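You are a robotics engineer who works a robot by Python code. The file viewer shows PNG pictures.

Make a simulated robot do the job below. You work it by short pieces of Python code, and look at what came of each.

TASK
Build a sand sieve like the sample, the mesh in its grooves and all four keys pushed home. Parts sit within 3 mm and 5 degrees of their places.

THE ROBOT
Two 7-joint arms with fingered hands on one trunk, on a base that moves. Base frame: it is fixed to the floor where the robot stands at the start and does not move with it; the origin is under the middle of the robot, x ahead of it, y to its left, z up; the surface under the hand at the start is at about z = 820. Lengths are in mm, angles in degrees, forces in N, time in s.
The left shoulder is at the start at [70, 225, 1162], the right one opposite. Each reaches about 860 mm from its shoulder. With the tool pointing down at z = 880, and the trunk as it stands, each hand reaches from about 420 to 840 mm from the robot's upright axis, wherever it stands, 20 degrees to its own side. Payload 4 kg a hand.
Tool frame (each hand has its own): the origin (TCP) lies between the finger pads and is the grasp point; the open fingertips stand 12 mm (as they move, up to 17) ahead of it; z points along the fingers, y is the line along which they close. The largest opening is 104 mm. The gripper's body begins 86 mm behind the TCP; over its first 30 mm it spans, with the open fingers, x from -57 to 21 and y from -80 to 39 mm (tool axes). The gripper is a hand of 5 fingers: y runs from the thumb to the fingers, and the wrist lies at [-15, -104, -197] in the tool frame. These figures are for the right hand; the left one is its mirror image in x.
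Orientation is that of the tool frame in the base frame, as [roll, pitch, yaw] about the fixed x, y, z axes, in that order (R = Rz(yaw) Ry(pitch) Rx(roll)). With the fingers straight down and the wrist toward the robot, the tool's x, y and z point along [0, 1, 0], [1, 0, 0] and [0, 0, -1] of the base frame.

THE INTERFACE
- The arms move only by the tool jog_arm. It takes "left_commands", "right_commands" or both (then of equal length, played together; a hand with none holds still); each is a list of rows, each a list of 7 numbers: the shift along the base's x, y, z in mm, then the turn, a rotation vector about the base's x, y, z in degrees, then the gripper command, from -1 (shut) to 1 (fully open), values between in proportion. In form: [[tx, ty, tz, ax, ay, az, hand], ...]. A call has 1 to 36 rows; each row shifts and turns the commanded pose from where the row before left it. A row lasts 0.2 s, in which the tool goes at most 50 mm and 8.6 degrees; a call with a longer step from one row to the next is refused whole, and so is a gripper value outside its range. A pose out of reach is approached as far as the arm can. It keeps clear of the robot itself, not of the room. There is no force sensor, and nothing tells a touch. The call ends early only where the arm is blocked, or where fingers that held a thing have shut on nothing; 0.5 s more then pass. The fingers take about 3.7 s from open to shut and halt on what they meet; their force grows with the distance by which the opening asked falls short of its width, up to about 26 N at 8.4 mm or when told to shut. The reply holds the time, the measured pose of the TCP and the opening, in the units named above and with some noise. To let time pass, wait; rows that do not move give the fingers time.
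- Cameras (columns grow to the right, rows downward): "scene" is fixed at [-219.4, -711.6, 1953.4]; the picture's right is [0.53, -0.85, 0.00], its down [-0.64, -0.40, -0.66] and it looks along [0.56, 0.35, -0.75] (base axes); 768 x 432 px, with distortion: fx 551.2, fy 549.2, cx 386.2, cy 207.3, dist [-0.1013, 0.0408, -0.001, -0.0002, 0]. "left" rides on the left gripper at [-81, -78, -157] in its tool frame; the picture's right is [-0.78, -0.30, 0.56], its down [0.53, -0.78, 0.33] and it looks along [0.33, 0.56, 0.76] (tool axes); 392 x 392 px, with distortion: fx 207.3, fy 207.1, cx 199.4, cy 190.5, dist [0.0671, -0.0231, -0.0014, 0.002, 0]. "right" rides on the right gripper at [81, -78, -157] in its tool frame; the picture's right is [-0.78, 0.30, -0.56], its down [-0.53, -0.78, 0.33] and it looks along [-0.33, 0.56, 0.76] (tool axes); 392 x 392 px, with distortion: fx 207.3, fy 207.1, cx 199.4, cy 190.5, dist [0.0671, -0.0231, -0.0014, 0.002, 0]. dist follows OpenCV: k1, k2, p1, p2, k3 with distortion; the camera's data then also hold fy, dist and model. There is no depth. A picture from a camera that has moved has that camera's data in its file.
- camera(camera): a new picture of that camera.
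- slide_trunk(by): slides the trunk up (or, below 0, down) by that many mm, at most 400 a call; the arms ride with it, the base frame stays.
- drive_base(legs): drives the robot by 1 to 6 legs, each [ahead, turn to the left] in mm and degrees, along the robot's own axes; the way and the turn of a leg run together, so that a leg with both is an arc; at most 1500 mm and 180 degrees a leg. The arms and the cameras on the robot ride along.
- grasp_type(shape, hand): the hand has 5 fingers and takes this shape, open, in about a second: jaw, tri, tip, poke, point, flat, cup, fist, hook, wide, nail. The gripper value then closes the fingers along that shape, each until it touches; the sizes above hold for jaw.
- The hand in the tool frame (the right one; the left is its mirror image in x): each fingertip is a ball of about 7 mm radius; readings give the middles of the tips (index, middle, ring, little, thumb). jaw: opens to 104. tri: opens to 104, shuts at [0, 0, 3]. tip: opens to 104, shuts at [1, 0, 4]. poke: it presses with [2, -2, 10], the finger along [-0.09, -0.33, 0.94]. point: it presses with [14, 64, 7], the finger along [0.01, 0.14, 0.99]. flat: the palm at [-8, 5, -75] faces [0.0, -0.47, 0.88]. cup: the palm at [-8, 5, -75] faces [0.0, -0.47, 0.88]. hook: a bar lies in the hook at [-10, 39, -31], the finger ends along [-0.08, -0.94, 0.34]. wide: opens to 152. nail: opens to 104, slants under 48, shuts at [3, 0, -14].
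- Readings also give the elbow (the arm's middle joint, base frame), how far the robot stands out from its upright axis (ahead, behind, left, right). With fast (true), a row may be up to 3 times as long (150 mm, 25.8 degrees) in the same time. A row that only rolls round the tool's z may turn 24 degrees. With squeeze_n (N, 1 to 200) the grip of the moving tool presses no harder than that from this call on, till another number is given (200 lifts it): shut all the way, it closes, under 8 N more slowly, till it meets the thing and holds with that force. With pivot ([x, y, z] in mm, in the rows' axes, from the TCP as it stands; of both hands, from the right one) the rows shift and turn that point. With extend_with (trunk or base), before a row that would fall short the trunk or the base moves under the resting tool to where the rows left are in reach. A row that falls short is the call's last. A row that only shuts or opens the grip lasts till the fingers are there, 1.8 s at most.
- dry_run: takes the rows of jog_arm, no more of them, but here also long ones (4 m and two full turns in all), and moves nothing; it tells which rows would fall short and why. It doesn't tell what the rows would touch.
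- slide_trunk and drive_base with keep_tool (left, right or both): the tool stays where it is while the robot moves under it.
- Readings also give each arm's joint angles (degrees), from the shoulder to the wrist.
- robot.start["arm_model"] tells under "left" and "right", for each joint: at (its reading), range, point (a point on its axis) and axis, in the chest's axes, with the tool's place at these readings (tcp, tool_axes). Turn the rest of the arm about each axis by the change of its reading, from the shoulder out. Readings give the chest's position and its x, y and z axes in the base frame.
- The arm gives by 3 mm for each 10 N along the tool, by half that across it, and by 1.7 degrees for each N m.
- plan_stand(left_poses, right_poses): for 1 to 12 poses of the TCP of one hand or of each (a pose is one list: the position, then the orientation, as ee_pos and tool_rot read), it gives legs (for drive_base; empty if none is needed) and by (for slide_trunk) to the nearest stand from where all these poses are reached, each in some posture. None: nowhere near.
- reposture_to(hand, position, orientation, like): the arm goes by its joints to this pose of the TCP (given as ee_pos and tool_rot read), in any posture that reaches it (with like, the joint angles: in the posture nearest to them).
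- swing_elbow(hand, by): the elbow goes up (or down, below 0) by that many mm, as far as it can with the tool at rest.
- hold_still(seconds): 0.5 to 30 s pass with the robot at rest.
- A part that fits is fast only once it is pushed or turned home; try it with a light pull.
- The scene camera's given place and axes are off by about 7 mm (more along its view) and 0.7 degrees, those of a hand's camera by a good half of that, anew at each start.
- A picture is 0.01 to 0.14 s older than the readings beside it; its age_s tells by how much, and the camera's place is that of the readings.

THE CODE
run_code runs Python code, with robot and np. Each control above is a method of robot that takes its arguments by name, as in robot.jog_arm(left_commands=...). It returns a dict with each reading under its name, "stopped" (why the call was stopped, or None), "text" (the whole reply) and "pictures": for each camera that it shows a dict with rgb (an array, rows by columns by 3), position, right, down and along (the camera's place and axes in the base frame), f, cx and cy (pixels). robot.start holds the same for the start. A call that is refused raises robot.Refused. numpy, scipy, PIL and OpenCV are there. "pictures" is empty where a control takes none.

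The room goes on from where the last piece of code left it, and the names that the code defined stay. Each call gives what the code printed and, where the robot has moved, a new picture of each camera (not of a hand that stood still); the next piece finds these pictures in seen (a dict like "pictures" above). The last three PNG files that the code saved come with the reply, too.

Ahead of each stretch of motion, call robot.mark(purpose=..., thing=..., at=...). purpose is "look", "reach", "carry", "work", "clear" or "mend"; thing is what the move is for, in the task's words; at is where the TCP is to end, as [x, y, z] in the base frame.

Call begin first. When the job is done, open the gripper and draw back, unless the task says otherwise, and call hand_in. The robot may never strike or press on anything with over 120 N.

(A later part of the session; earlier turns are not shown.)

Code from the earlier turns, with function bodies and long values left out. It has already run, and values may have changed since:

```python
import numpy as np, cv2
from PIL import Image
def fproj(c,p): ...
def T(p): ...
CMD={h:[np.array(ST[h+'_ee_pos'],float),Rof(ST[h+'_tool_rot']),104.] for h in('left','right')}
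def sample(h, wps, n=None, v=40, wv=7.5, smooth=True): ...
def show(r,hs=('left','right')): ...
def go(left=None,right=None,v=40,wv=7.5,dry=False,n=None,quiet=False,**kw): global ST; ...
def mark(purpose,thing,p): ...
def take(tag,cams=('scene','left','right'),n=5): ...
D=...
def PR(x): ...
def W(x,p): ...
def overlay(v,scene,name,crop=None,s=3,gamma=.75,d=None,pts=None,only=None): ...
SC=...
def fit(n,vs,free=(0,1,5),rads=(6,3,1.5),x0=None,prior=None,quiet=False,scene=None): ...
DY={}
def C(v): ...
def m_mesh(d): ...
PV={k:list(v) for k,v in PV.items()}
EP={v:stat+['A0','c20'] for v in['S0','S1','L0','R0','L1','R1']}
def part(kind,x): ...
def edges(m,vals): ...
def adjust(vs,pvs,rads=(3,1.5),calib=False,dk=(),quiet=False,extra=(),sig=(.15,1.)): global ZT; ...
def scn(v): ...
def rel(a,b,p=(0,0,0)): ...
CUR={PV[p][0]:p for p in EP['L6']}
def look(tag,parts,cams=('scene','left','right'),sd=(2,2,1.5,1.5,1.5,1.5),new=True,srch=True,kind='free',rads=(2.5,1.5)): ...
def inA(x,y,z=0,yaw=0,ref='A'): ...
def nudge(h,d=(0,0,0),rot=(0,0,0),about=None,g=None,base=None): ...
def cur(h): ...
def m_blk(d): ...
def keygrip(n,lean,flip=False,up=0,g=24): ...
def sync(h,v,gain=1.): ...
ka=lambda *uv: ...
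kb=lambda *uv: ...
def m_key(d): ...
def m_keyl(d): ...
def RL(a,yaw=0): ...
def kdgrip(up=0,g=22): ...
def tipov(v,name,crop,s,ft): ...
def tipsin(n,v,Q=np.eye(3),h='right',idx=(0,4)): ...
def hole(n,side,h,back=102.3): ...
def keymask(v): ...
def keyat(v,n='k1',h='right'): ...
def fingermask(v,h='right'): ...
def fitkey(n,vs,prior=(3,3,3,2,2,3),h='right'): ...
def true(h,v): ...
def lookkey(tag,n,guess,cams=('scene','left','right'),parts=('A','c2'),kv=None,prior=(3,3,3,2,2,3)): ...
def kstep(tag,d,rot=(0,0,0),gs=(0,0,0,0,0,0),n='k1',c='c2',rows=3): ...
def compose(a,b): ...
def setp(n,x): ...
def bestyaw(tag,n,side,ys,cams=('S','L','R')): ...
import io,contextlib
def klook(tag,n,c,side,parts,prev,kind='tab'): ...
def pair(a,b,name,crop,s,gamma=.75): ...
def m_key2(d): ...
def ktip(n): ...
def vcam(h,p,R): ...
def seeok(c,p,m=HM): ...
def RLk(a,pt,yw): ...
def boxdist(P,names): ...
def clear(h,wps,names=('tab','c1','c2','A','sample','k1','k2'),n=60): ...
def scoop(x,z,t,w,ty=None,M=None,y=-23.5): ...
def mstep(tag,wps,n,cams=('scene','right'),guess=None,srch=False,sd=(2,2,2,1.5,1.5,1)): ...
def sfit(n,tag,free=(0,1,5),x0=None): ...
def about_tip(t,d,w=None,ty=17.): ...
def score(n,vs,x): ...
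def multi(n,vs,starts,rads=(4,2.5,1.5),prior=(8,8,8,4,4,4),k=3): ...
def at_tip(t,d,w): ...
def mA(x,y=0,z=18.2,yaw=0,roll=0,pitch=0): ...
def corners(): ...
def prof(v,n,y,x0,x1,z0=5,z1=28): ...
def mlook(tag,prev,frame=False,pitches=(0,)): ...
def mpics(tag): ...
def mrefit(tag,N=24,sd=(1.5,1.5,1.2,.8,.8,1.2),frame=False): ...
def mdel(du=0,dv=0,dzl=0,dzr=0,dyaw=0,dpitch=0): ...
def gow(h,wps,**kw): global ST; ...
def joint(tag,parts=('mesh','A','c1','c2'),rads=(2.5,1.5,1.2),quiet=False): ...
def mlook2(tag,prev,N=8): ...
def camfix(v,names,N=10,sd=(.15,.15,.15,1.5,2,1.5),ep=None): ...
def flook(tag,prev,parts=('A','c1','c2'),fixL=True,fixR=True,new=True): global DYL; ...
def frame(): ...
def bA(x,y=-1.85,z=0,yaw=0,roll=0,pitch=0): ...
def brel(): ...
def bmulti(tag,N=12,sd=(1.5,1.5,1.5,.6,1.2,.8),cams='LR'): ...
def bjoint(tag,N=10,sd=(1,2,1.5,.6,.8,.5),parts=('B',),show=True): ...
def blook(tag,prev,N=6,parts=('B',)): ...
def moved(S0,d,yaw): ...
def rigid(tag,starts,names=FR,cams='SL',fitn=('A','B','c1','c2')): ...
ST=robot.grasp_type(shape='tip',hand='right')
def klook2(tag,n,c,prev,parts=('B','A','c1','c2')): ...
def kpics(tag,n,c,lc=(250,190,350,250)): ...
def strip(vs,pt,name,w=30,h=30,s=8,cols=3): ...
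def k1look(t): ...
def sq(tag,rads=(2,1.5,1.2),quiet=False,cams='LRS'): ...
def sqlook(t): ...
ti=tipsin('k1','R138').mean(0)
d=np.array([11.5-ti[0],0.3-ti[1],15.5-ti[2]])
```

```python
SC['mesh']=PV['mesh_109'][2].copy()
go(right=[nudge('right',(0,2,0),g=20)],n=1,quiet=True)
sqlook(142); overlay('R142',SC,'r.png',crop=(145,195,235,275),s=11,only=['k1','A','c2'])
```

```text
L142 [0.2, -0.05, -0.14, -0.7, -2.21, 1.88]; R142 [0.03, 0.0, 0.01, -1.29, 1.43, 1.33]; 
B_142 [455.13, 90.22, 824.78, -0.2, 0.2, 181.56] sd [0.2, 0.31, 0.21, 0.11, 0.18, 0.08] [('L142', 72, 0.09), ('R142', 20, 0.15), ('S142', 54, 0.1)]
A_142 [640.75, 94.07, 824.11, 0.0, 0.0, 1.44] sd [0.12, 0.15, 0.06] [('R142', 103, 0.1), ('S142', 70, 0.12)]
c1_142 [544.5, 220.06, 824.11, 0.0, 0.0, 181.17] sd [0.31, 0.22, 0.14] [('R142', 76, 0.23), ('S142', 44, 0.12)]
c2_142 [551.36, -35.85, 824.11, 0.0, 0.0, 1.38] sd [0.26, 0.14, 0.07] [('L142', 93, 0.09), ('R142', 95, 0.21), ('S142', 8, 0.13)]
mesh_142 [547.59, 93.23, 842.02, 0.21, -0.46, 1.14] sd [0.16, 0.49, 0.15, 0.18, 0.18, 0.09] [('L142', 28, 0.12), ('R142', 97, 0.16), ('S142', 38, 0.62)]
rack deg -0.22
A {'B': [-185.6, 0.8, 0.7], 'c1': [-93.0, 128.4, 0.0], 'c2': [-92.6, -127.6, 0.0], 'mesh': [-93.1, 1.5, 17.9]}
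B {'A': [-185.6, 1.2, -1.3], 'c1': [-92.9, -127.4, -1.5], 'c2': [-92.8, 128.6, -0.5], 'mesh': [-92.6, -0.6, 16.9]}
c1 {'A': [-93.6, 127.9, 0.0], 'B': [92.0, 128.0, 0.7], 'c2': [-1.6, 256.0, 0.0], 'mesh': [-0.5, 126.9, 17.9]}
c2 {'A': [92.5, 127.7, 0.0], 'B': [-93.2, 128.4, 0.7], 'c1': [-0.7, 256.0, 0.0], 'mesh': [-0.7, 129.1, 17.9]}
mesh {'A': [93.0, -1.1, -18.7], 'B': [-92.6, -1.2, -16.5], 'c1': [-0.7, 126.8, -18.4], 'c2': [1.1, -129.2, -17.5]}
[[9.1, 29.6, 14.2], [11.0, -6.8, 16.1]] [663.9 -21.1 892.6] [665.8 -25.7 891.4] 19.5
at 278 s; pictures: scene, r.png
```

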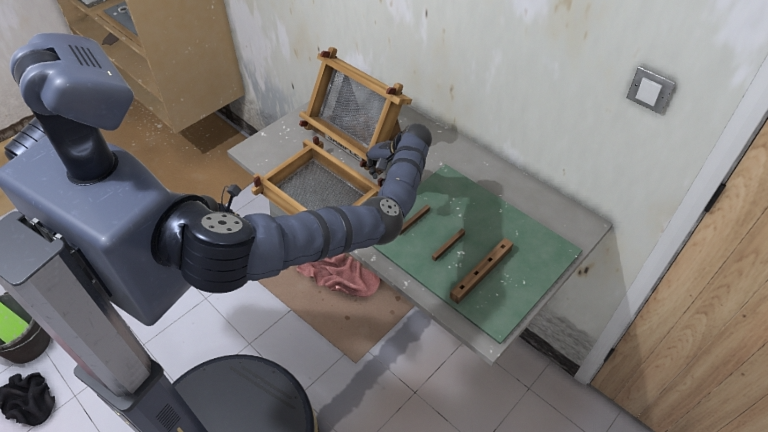

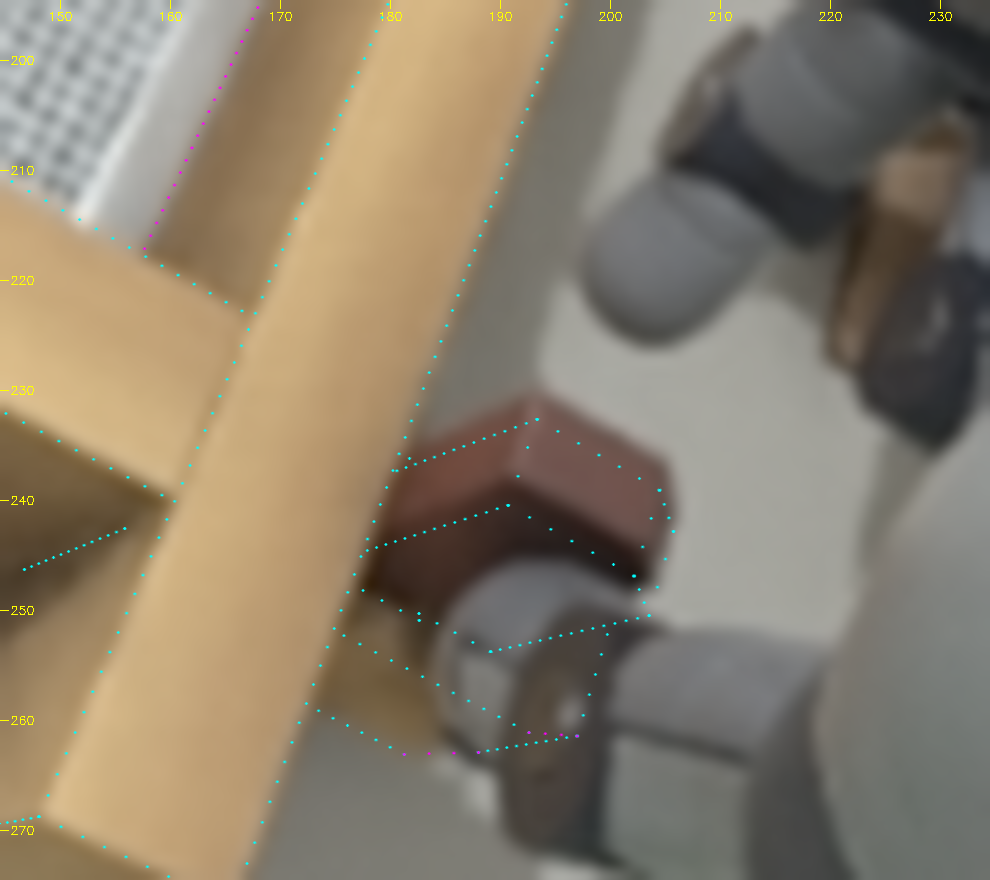

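```python
SC['mesh']=PV['mesh_109'][2].copy()
go(right=[nudge('right',(0,0.9,0),g=20)],n=1,quiet=True)
sqlook(143); print({k:round(float(v),2) for k,v in D.items() if np.isscalar(v)})
overlay('R143',SC,'r.png',crop=(90,10,230,130),s=9,only=['mesh']); overlay('L143',SC,'l.png',crop=(150,0,300,110),s=9,only=['mesh','c2'])
```

```text
L143 [0.19, -0.05, -0.14, -0.71, -2.39, 1.73]; R143 [0.06, -0.02, -0.0, -1.34, 2.0, 1.39]; 
B_143 [455.17, 90.12, 824.66, -0.17, 0.21, 181.55] sd [0.2, 0.31, 0.21, 0.11, 0.18, 0.08] [('L143', 75, 0.1), ('R143', 20, 0.13), ('S143', 47, 0.16)]
A_143 [640.73, 94.87, 824.11, 0.0, 0.0, 1.45] sd [0.12, 0.15, 0.06] [('R143', 105, 0.1), ('S143', 74, 0.12)]
c1_143 [544.56, 220.4, 824.11, 0.0, 0.0, 181.48] sd [0.28, 0.22, 0.14] [('R143', 78, 0.22), ('S143', 45, 0.18)]
c2_143 [551.35, -35.43, 824.11, 0.0, 0.0, 1.66] sd [0.25, 0.14, 0.07] [('L143', 93, 0.14), ('R143', 92, 0.2), ('S143', 9, 0.09)]
mesh_143 [547.41, 94.13, 842.0, 0.08, -0.64, 1.32] sd [0.16, 0.55, 0.16, 0.21, 0.18, 0.1] [('L143', 28, 0.13), ('R143', 94, 0.1), ('S143', 39, 0.57)]
rack deg 0.07
A {'B': [-185.6, -0.1, 0.5], 'c1': [-93.0, 127.9, 0.0], 'c2': [-92.6, -128.0, 0.0], 'mesh': [-93.3, 1.6, 17.9]}
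B {'A': [-185.6, 0.3, -1.2], 'c1': [-92.9, -127.8, -1.3], 'c2': [-92.7, 128.1, -0.5], 'mesh': [-92.4, -1.5, 17.0]}
c1 {'A': [-92.9, 128.0, 0.0], 'B': [92.7, 127.9, 0.5], 'c2': [-0.2, 255.9, 0.0], 'mesh': [0.4, 126.3, 17.9]}
c2 {'A': [93.1, 127.7, 0.0], 'B': [-92.5, 128.3, 0.5], 'c1': [0.6, 255.9, 0.0], 'mesh': [-0.2, 129.6, 17.9]}
mesh {'A': [93.1, -1.4, -18.9], 'B': [-92.5, -1.9, -16.3], 'c1': [-0.1, 126.3, -18.1], 'c2': [0.8, -129.6, -17.7]}
[[9.3, 29.1, 14.0], [10.3, -6.9, 15.7]] [664.  -20.7 892.4] [665.8 -24.8 891.4] 20.1
{'L': 319.94, 't': 16.12, 'H': 59.37, 'm': 256.0, 'mw': 17.08, 'mz0': 28.27, 'mz1': 50.37, 'gz0': 13.7, 'gz1': 18.7, 'gd': 6.0, 's': 169.95, 'tc': 16.24, 'Hc': 59.3, 'tz0': 27.61, 'tz1': 49.65, 'e': 131.09, 'ch': 6.0, 'h0': 100.22, 'h1': 111.85, 'hw': 8.07, 'ma': 181.92, 'mb': 251.01, 'mt': 3.09, 'mf': 13.01, 'matx': 359.28, 'maty': 460.5, 'matz': 8.33, 'kw': 17.18, 'kt': 7.1, 'kh': 29.43, 'ck': 2.5, 'mg': 11.8, 'kc': 5.29, 'ks': 9.6, 'kl': 35.98, 'bl': 218.63, 'bw': 26.72, 'bh': 29.36, 'kp': 15.0, 'kq': 0.0, 'kr': 4.3, 'kb': 1.2}
at 279 s; pictures: scene, r.png, l.png
```

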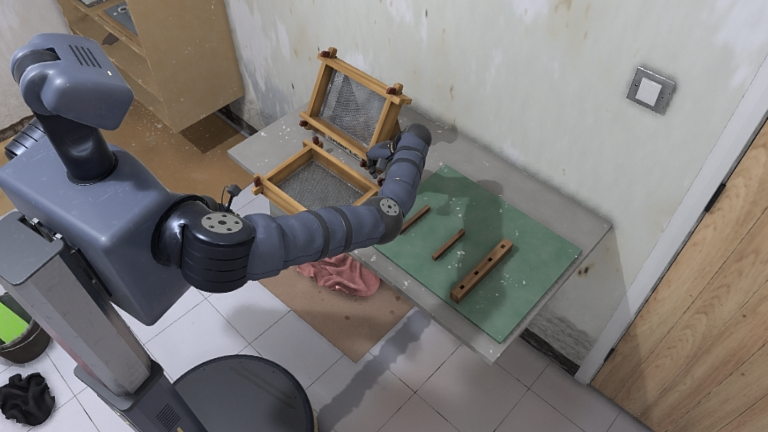

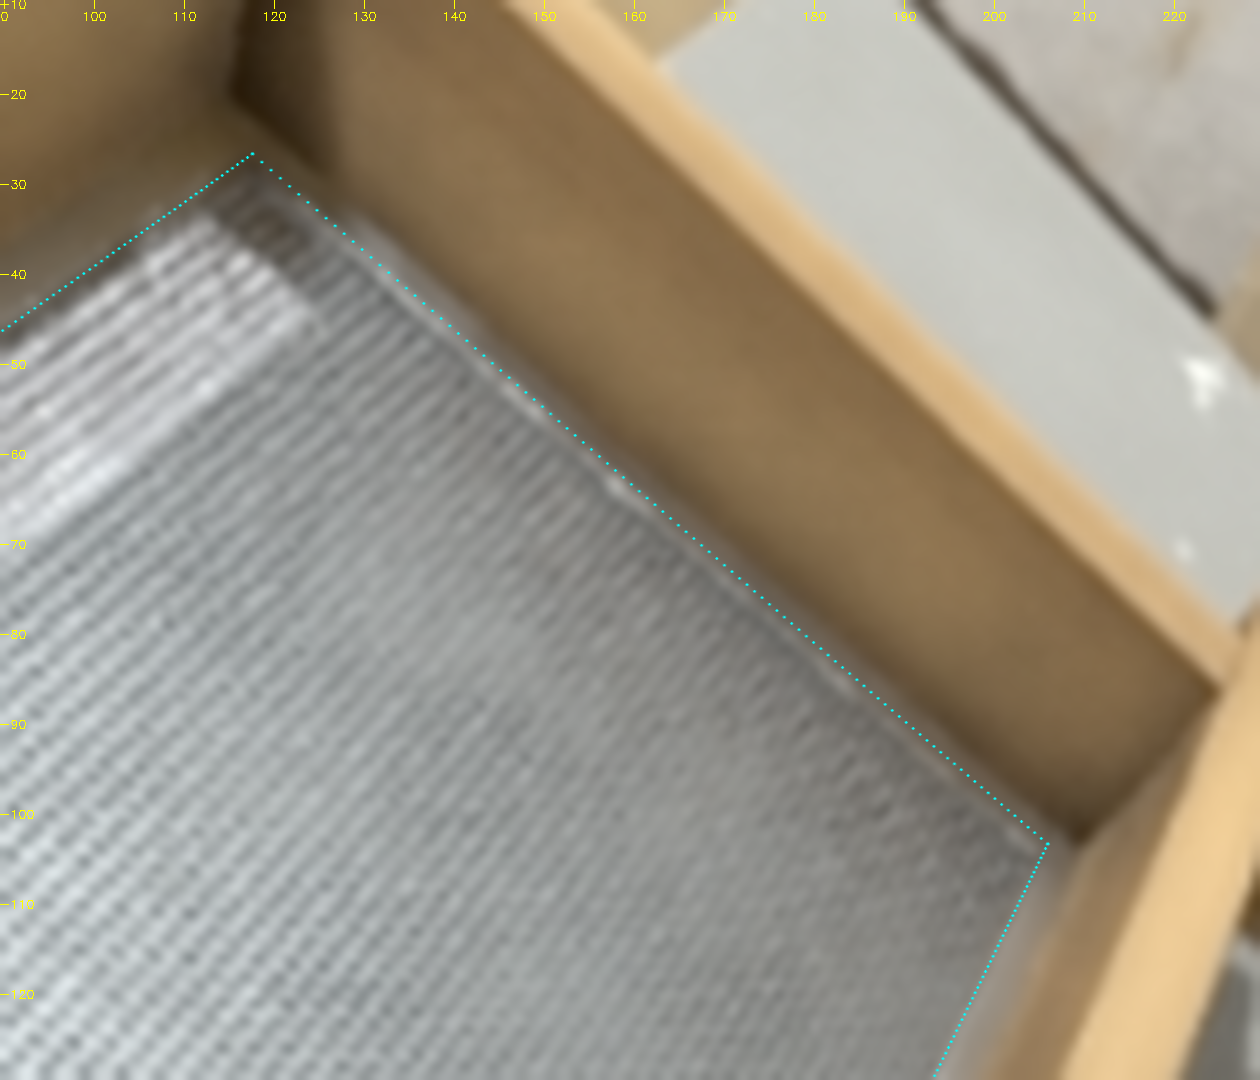

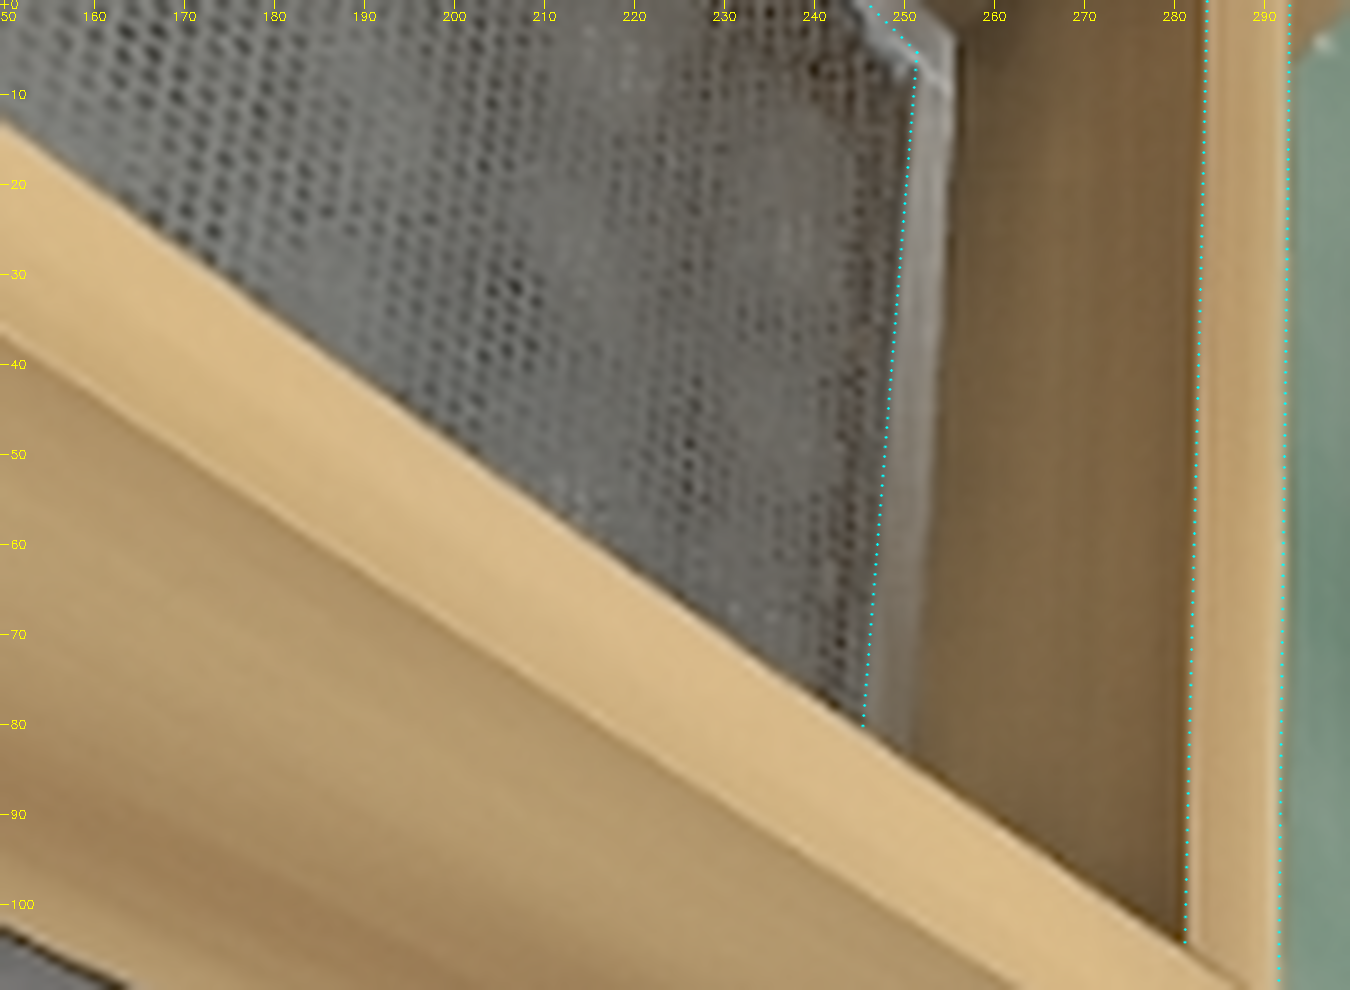

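```python
pr=cur('right')[0]; pl=cur('left')[0]
wR=[(pr+[0,-11,3],None,22),(pr+[0,-12,45],None,30),([570,-190,1010],None,70)]
wL=[([295,40,828],None,60)]
clear('right',wR,('B','c2','A','sample','tab')); clear('left',wL,('B','c1','c2','k3','k4','tab'))
r=go(left=wL,right=wR,dry=True)
```

```text
right {'B': (162, 41, 0), 'c2': (11, 0, 8), 'A': (3, 0, 0), 'sample': (25, 0, 3), 'tab': (58, 0, 0)}
left {'B': (61, 0, 6), 'c1': (109, 11, 6), 'c2': (76, 0, 0), 'k3': (118, 5, 6), 'k4': (91, 0, 0), 'tab': (95, 0, 4)}
7 every row is in reach
left fingertips at the last pose, as now bent (base frame): [[317.0, -29.0, 822.0], [309.0, -22.0, 809.0], [304.0, -11.0, 797.0], [302.0, 6.0, 788.0], [281.0, -25.0, 838.0]]
right fingertips at the last pose, as now bent (base frame): [[522.0, -285.0, 1007.0], [527.0, -307.0, 1058.0], [543.0, -314.0, 1066.0], [555.0, -317.0, 1071.0], [516.0, -320.0, 1007.0]]
at 279 s; pictures: scene
```

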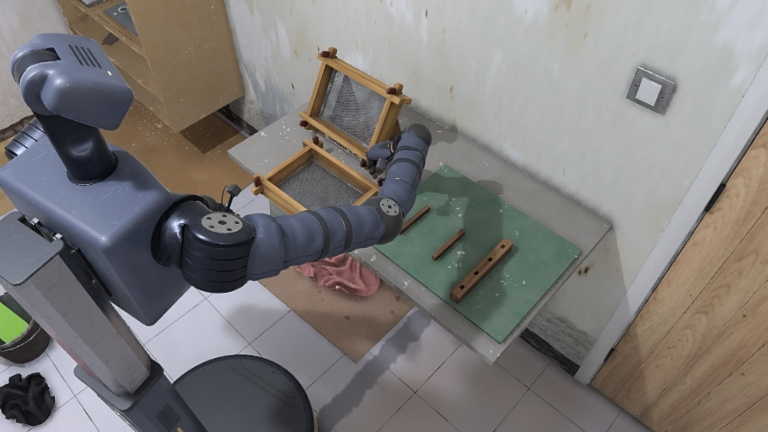

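```python
mark('clear','the finished sieve',[570,-190,1010])
rows=[]
for w,n in ((wR[0],1),(wR[1],2),(([570,-190,1010],None,104),7)):
    r_,c_=sample('right',[w],n,40,7.5); rows+=r_; CMD['right']=c_
rl,cl=sample('left',[([295,40,828],None,104)],len(rows),40,7.5); CMD['left']=cl
ST=robot.jog_arm(left_commands=rl,right_commands=rows); show(ST)
SC['mesh']=PV['mesh_143'][2].copy()
take(144)
for c in 'LR': DY[c+'144']=DY[c+'143'].copy()
for n in ('B','A','c1','c2','mesh'):
    p=n+'_144'; PV[p]=[n,'tab' if n not in('B','mesh') else 'free',SC[n].copy()]; CUR[n]=p
for c in 'RLS': EP[c+'144']=list(CUR.values())
camfix('R144',['A','c2','c1','B','sample','mat'],N=6); camfix('L144',['c2','B','mat','blk','tab'],N=6)
sq(144)
for n,c in (('k1','c2'),('k2','c1'),('k3','c1'),('k4','c2')):
    x0=SC[n].copy(); fit(n,['R144','L144','S144'],free=range(6),rads=(2,1.5,1.2),prior=(2,2,4,2,2,2)); print('  ',n,rel(c,n)); SC[n]=x0
overlay('R144',SC,'r.png',crop=(90,0,330,240),s=5,only=['k1','k2','k3','k4']); overlay('S144',SC,'s.png',crop=(240,40,420,260),s=6,only=['k1','k2','k3','k4'])
```

```text
left T [297.4  39.5 829.4] err [ 2.4 -0.5  1.4] rot [0.1 0.1 0.2] w 97.8 q [5, 41, -61, 114, -150, 27, -85]
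right T [ 568.1 -184.8 1008.2] err [-1.9  5.2 -1.8] rot [ 0.3  0.6 -0.4] w 98.8 q [60, 63, -60, 89, 109, -73, -60]
t 281.4 chest [0.5, 0.7, 1272.9] stopped None
[(481, [-0.03, 0.1, -0.09, -1.69, 1.45, 2.01]), (481, [-0.03, 0.1, -0.09, -1.69, 1.45, 2.01])] 481
[(264, [-0.04, 0.07, -0.1, -2.29, -1.43, 1.74]), (264, [-0.04, 0.07, -0.1, -2.35, -1.35, 1.79])] 263
L144 [0.0, 0.0, -0.04, -2.1, -3.01, 1.32]; R144 [0.06, 0.02, -0.04, -1.66, 0.7, 1.28]; 
B_144 [455.33, 89.11, 824.39, -0.19, 0.28, 181.57] sd [0.21, 0.27, 0.22, 0.1, 0.19, 0.06] [('L144', 74, 0.08), ('R144', 81, 0.13), ('S144', 85, 0.14)]
A_144 [640.59, 94.15, 824.11, 0.0, 0.0, 1.42] sd [0.15, 0.29, 0.08] [('R144', 78, 0.19), ('S144', 85, 0.13)]
c1_144 [544.6, 219.8, 824.11, 0.0, 0.0, 181.48] sd [0.33, 0.23, 0.16] [('R144', 58, 0.22), ('S144', 44, 0.19)]
c2_144 [551.36, -36.58, 824.11, 0.0, 0.0, 1.67] sd [0.23, 0.17, 0.09] [('L144', 80, 0.1), ('R144', 114, 0.07), ('S144', 49, 0.11)]
mesh_144 [545.86, 95.12, 844.04, -0.08, 0.14, 1.77] sd [0.28, 1.21, 0.24, 0.5, 0.32, 0.25] [('L144', 17, 0.09), ('R144', 60, 0.15), ('S144', 42, 0.31)]
rack deg 0.08
A {'B': [-185.3, -0.5, 0.3], 'c1': [-92.9, 128.0, 0.0], 'c2': [-92.4, -128.5, 0.0], 'mesh': [-94.7, 3.3, 19.9]}
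B {'A': [-185.3, 0.0, -1.2], 'c1': [-92.8, -128.2, -1.2], 'c2': [-92.5, 128.3, -0.3], 'mesh': [-90.8, -3.6, 19.2]}
c1 {'A': [-92.7, 128.1, 0.0], 'B': [92.6, 128.3, 0.3], 'c2': [-0.1, 256.5, 0.0], 'mesh': [2.0, 124.7, 19.9]}
c2 {'A': [93.0, 128.1, 0.0], 'B': [-92.3, 128.4, 0.3], 'c1': [0.7, 256.5, 0.0], 'mesh': [-1.7, 131.8, 19.9]}
mesh {'A': [94.7, -3.9, -19.7], 'B': [-90.6, -3.2, -19.9], 'c1': [2.6, 124.7, -19.8], 'c2': [1.5, -131.8, -20.1]}
k1 [652.68, -33.35, 873.1, -0.36, -0.34, 1.52] sd [1.38, 1.63, 2.62, 2.03, 2.07, 1.95] {'R144': (6, 0.36)}
   k1 (array([101.4,   0.3,  49. ]), array([-0.4, -0.3, -0.1]))
k2 [645.22, 222.55, 873.79, -0.04, -0.23, 361.37] sd [1.13, 1.85, 4.0, 1.99, 2.01, 1.98] {'R144': (3, 0.08), 'S144': (1, 0.11)}
   k2 (array([-100.7,   -0.2,   49.7]), array([ -0. ,  -0.2, 179.9]))
k3 [443.19, 216.79, 873.75, -0.1, -0.29, 181.51] sd [0.79, 1.69, 4.0, 1.98, 1.99, 2.0] {'R144': (2, 0.12), 'S144': (1, 0.13)}
   k3 (array([101.4,   0.4,  49.6]), array([-0.1, -0.3,  0. ]))
k4 [449.92, -39.12, 873.6, -0.18, -1.14, 183.15] sd [0.44, 0.6, 0.31, 1.23, 0.92, 1.54] {'R144': (8, 0.27), 'L144': (45, 0.25), 'S144': (1, 0.09)}
   k4 (array([-101.5,    0.4,   49.5]), array([  -0.2,   -1.1, -178.5]))
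at 282 s; pictures: scene, right, left, r.png, s.png
```

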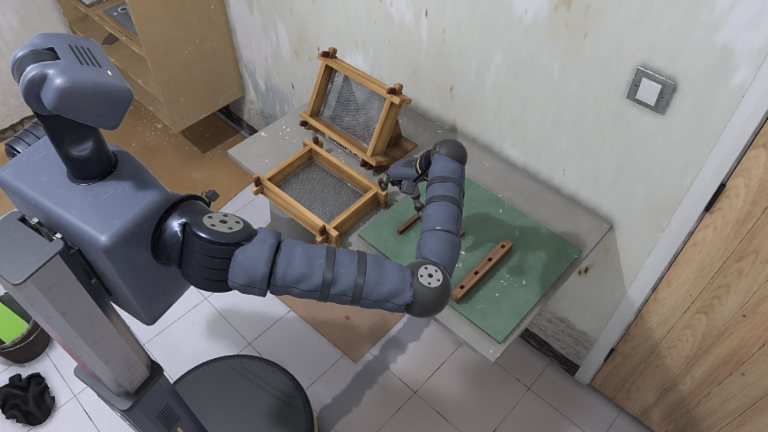

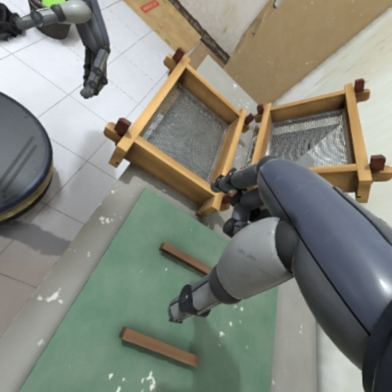

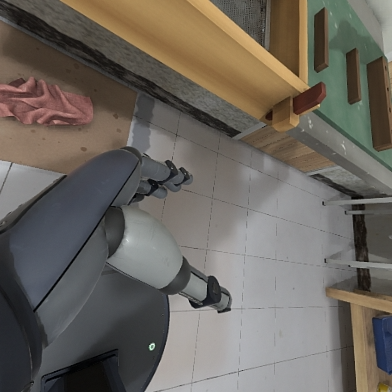

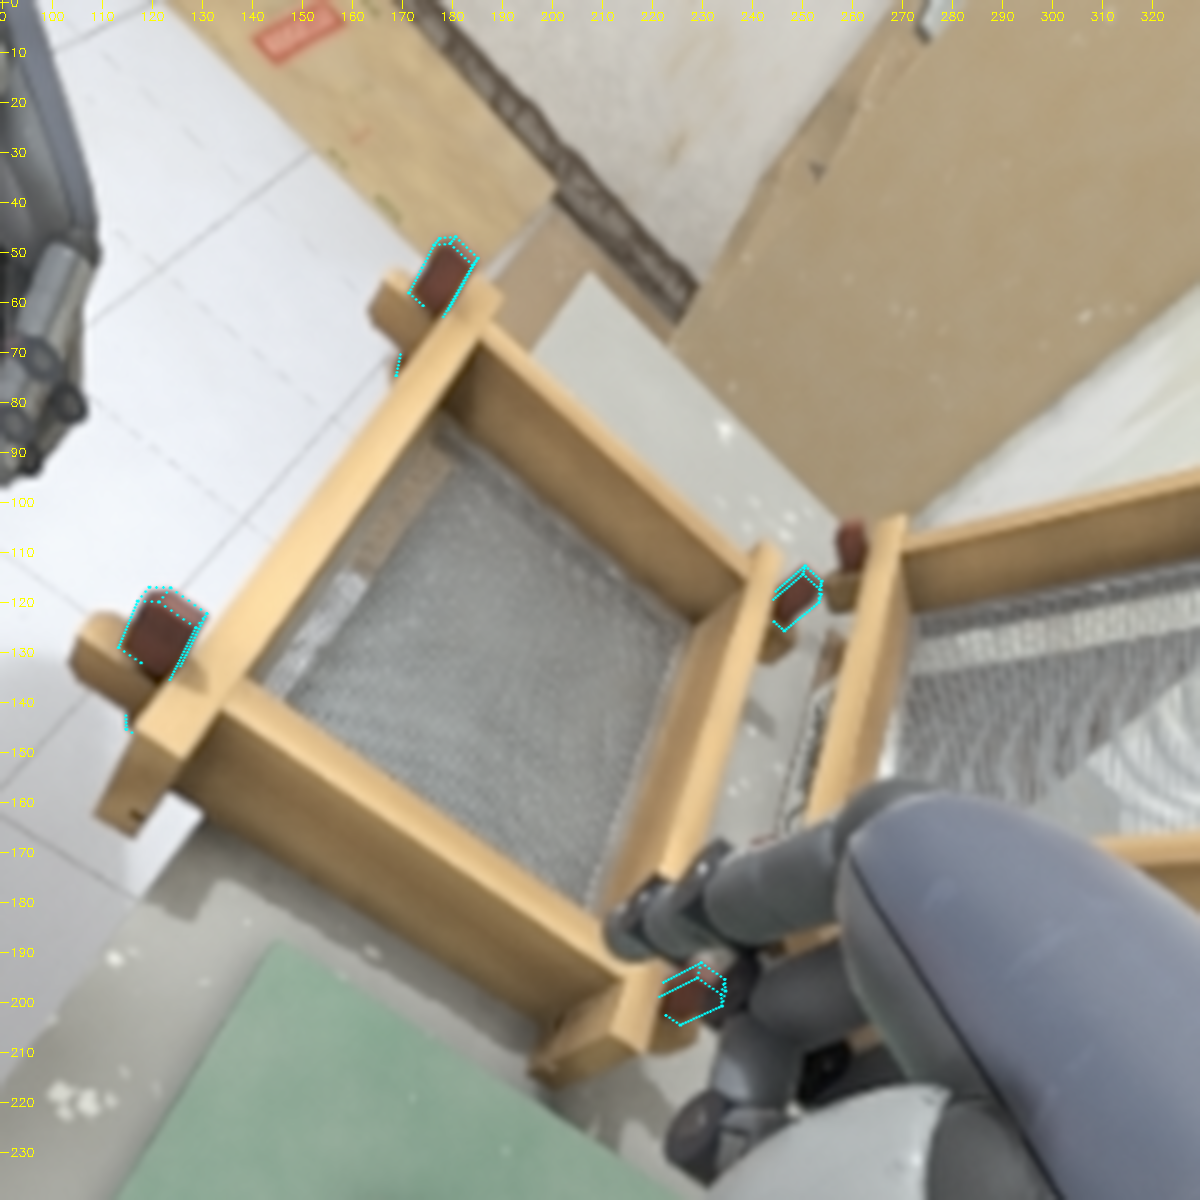

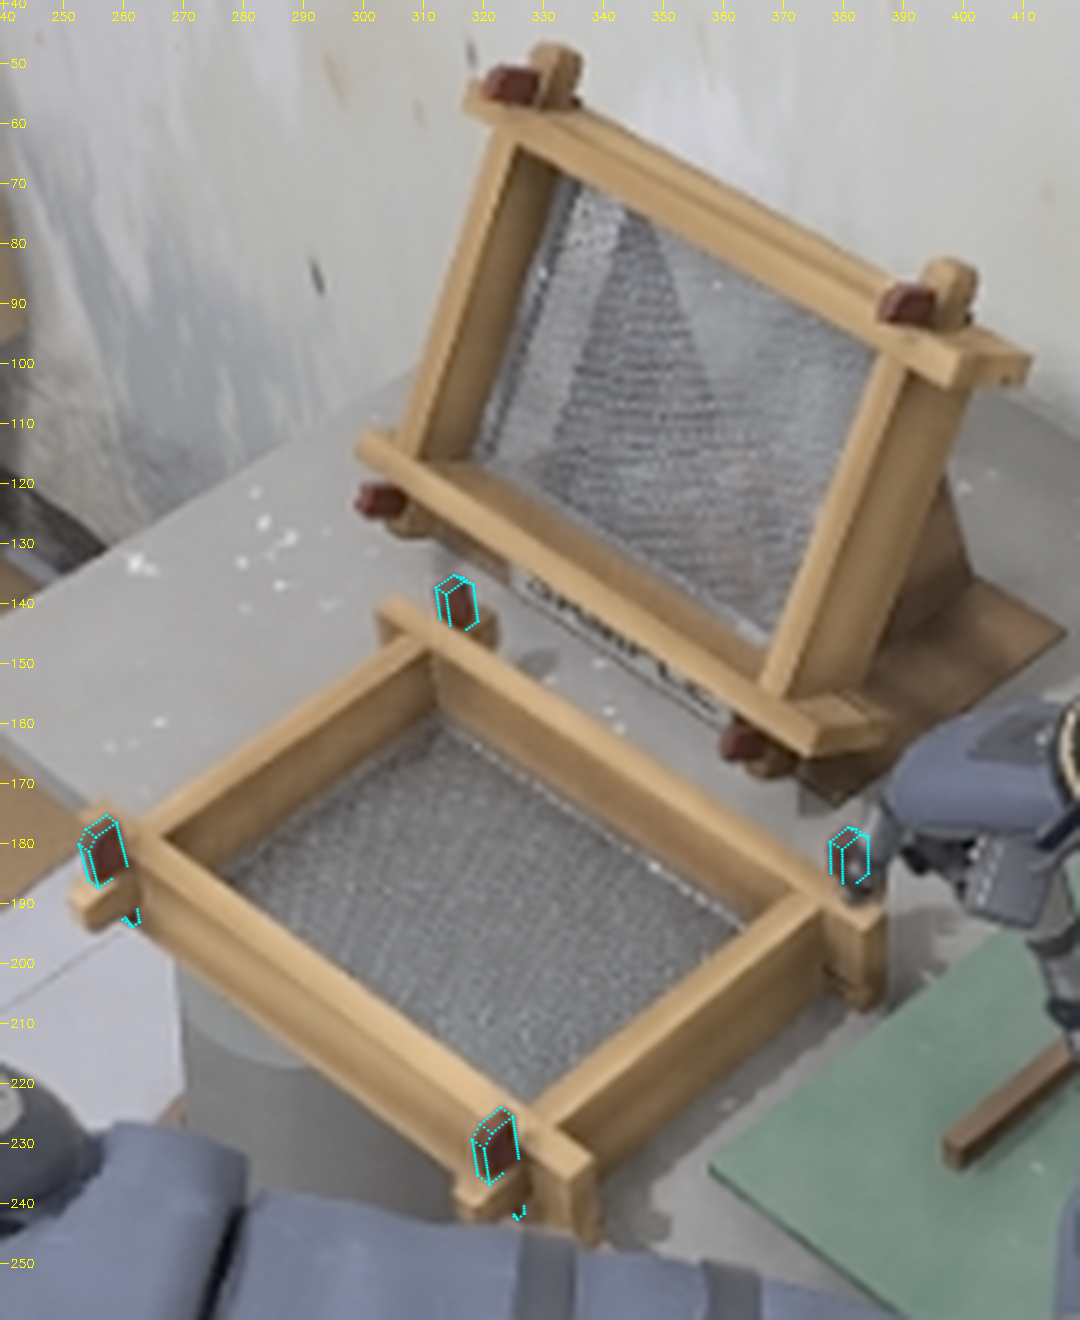

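```python
from scipy.ndimage import map_coordinates
def prof(v,n,sgn,z=17.5,xs=np.linspace(-30,40,71),half=8.12,axis=1):
    c=C(v); x=scn(v)[n]; img=(c['rgbf'] if 'rgbf' in c else c['rgb'].astype(float)); ds=np.arange(-6,22,.5); rows=[]
    for d in ds:
        p=np.stack([xs,np.full_like(xs,sgn*(half+d)),np.full_like(xs,z)],1)
        if axis==0: p=p[:,[1,0,2]]
        q=fproj(c,W(x,p)); rows.append([map_coordinates(img[...,k],[q[:,1],q[:,0]],order=3).mean() for k in range(3)])
    p0=W(x,p[len(p)//2:len(p)//2+1])[0]; e=(T(c['position'])-T(p0))@PR(x) if 'position' in c else None
    print(v,n,'cot elev',None if e is None else round(float(sgn*e[axis]/e[2]),2))
    return ds,np.array(rows)
ims=[]
for v,n,s,ax in (('L143','c2',1,1),('L134','c2',1,1),('R143','c1',1,1),('R138','c1',1,1),('R138','A',-1,0),('R138','B',-1,0)):
    ds,r_=prof(v,n,s,axis=ax,xs=np.linspace(10,60,51) if v[0]=='L' else np.linspace(-30,40,71))
    im=np.repeat(np.repeat(np.clip(r_*1.4,0,255).astype(np.uint8)[None],110,0),20,1).copy()
    g=r_.mean(1); g=(g-g.min())/(g.max()-g.min()); cv2.polylines(im,[np.stack([np.arange(len(g))*20+10,100-g*80],1).astype(np.int32)],False,(255,0,0),1)
    for d in range(-4,22,2): X=int((d+6)*40+10); cv2.line(im,(X,100),(X,110),(255,255,0),1); cv2.putText(im,str(d),(X-5,96),0,.4,(255,255,0),1)
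    cv2.putText(im,v+' '+n,(5,15),0,.5,(255,255,255),1); ims.append(im)
Image.fromarray(np.concatenate(ims,0)).save('p.png')
```

```text
L143 c2 cot elev 0.85
L134 c2 cot elev 0.87
R143 c1 cot elev 1.4
R138 c1 cot elev 1.22
R138 A cot elev 0.14
R138 B cot elev 0.37
at 282 s; pictures: p.png
```

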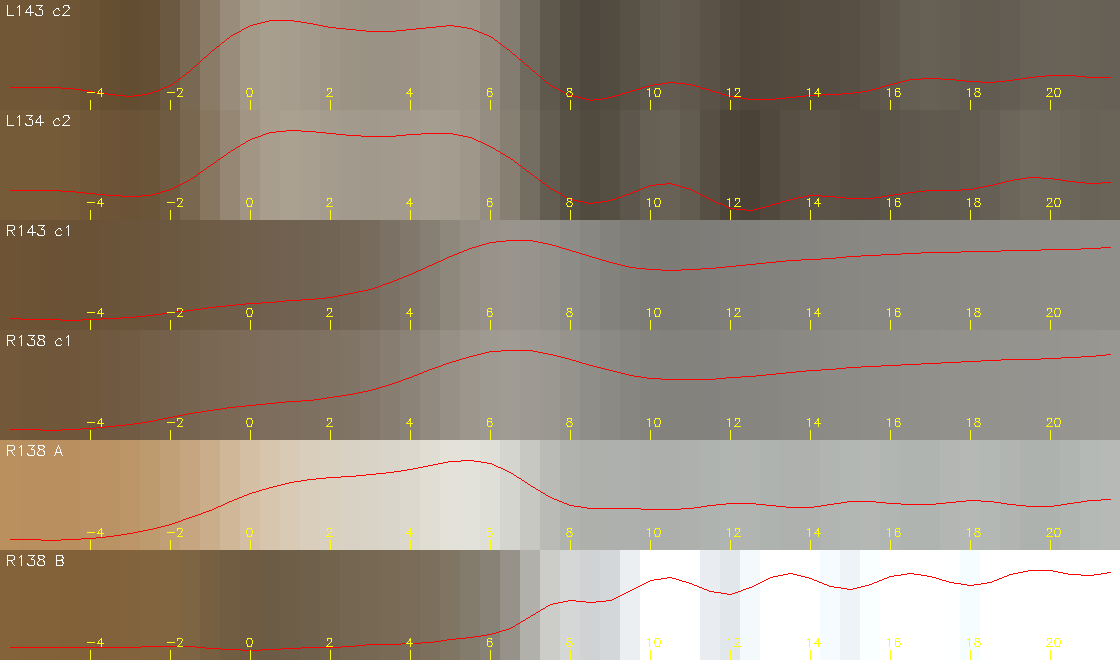

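Request:
hand_in()

```text
Handed in.
```

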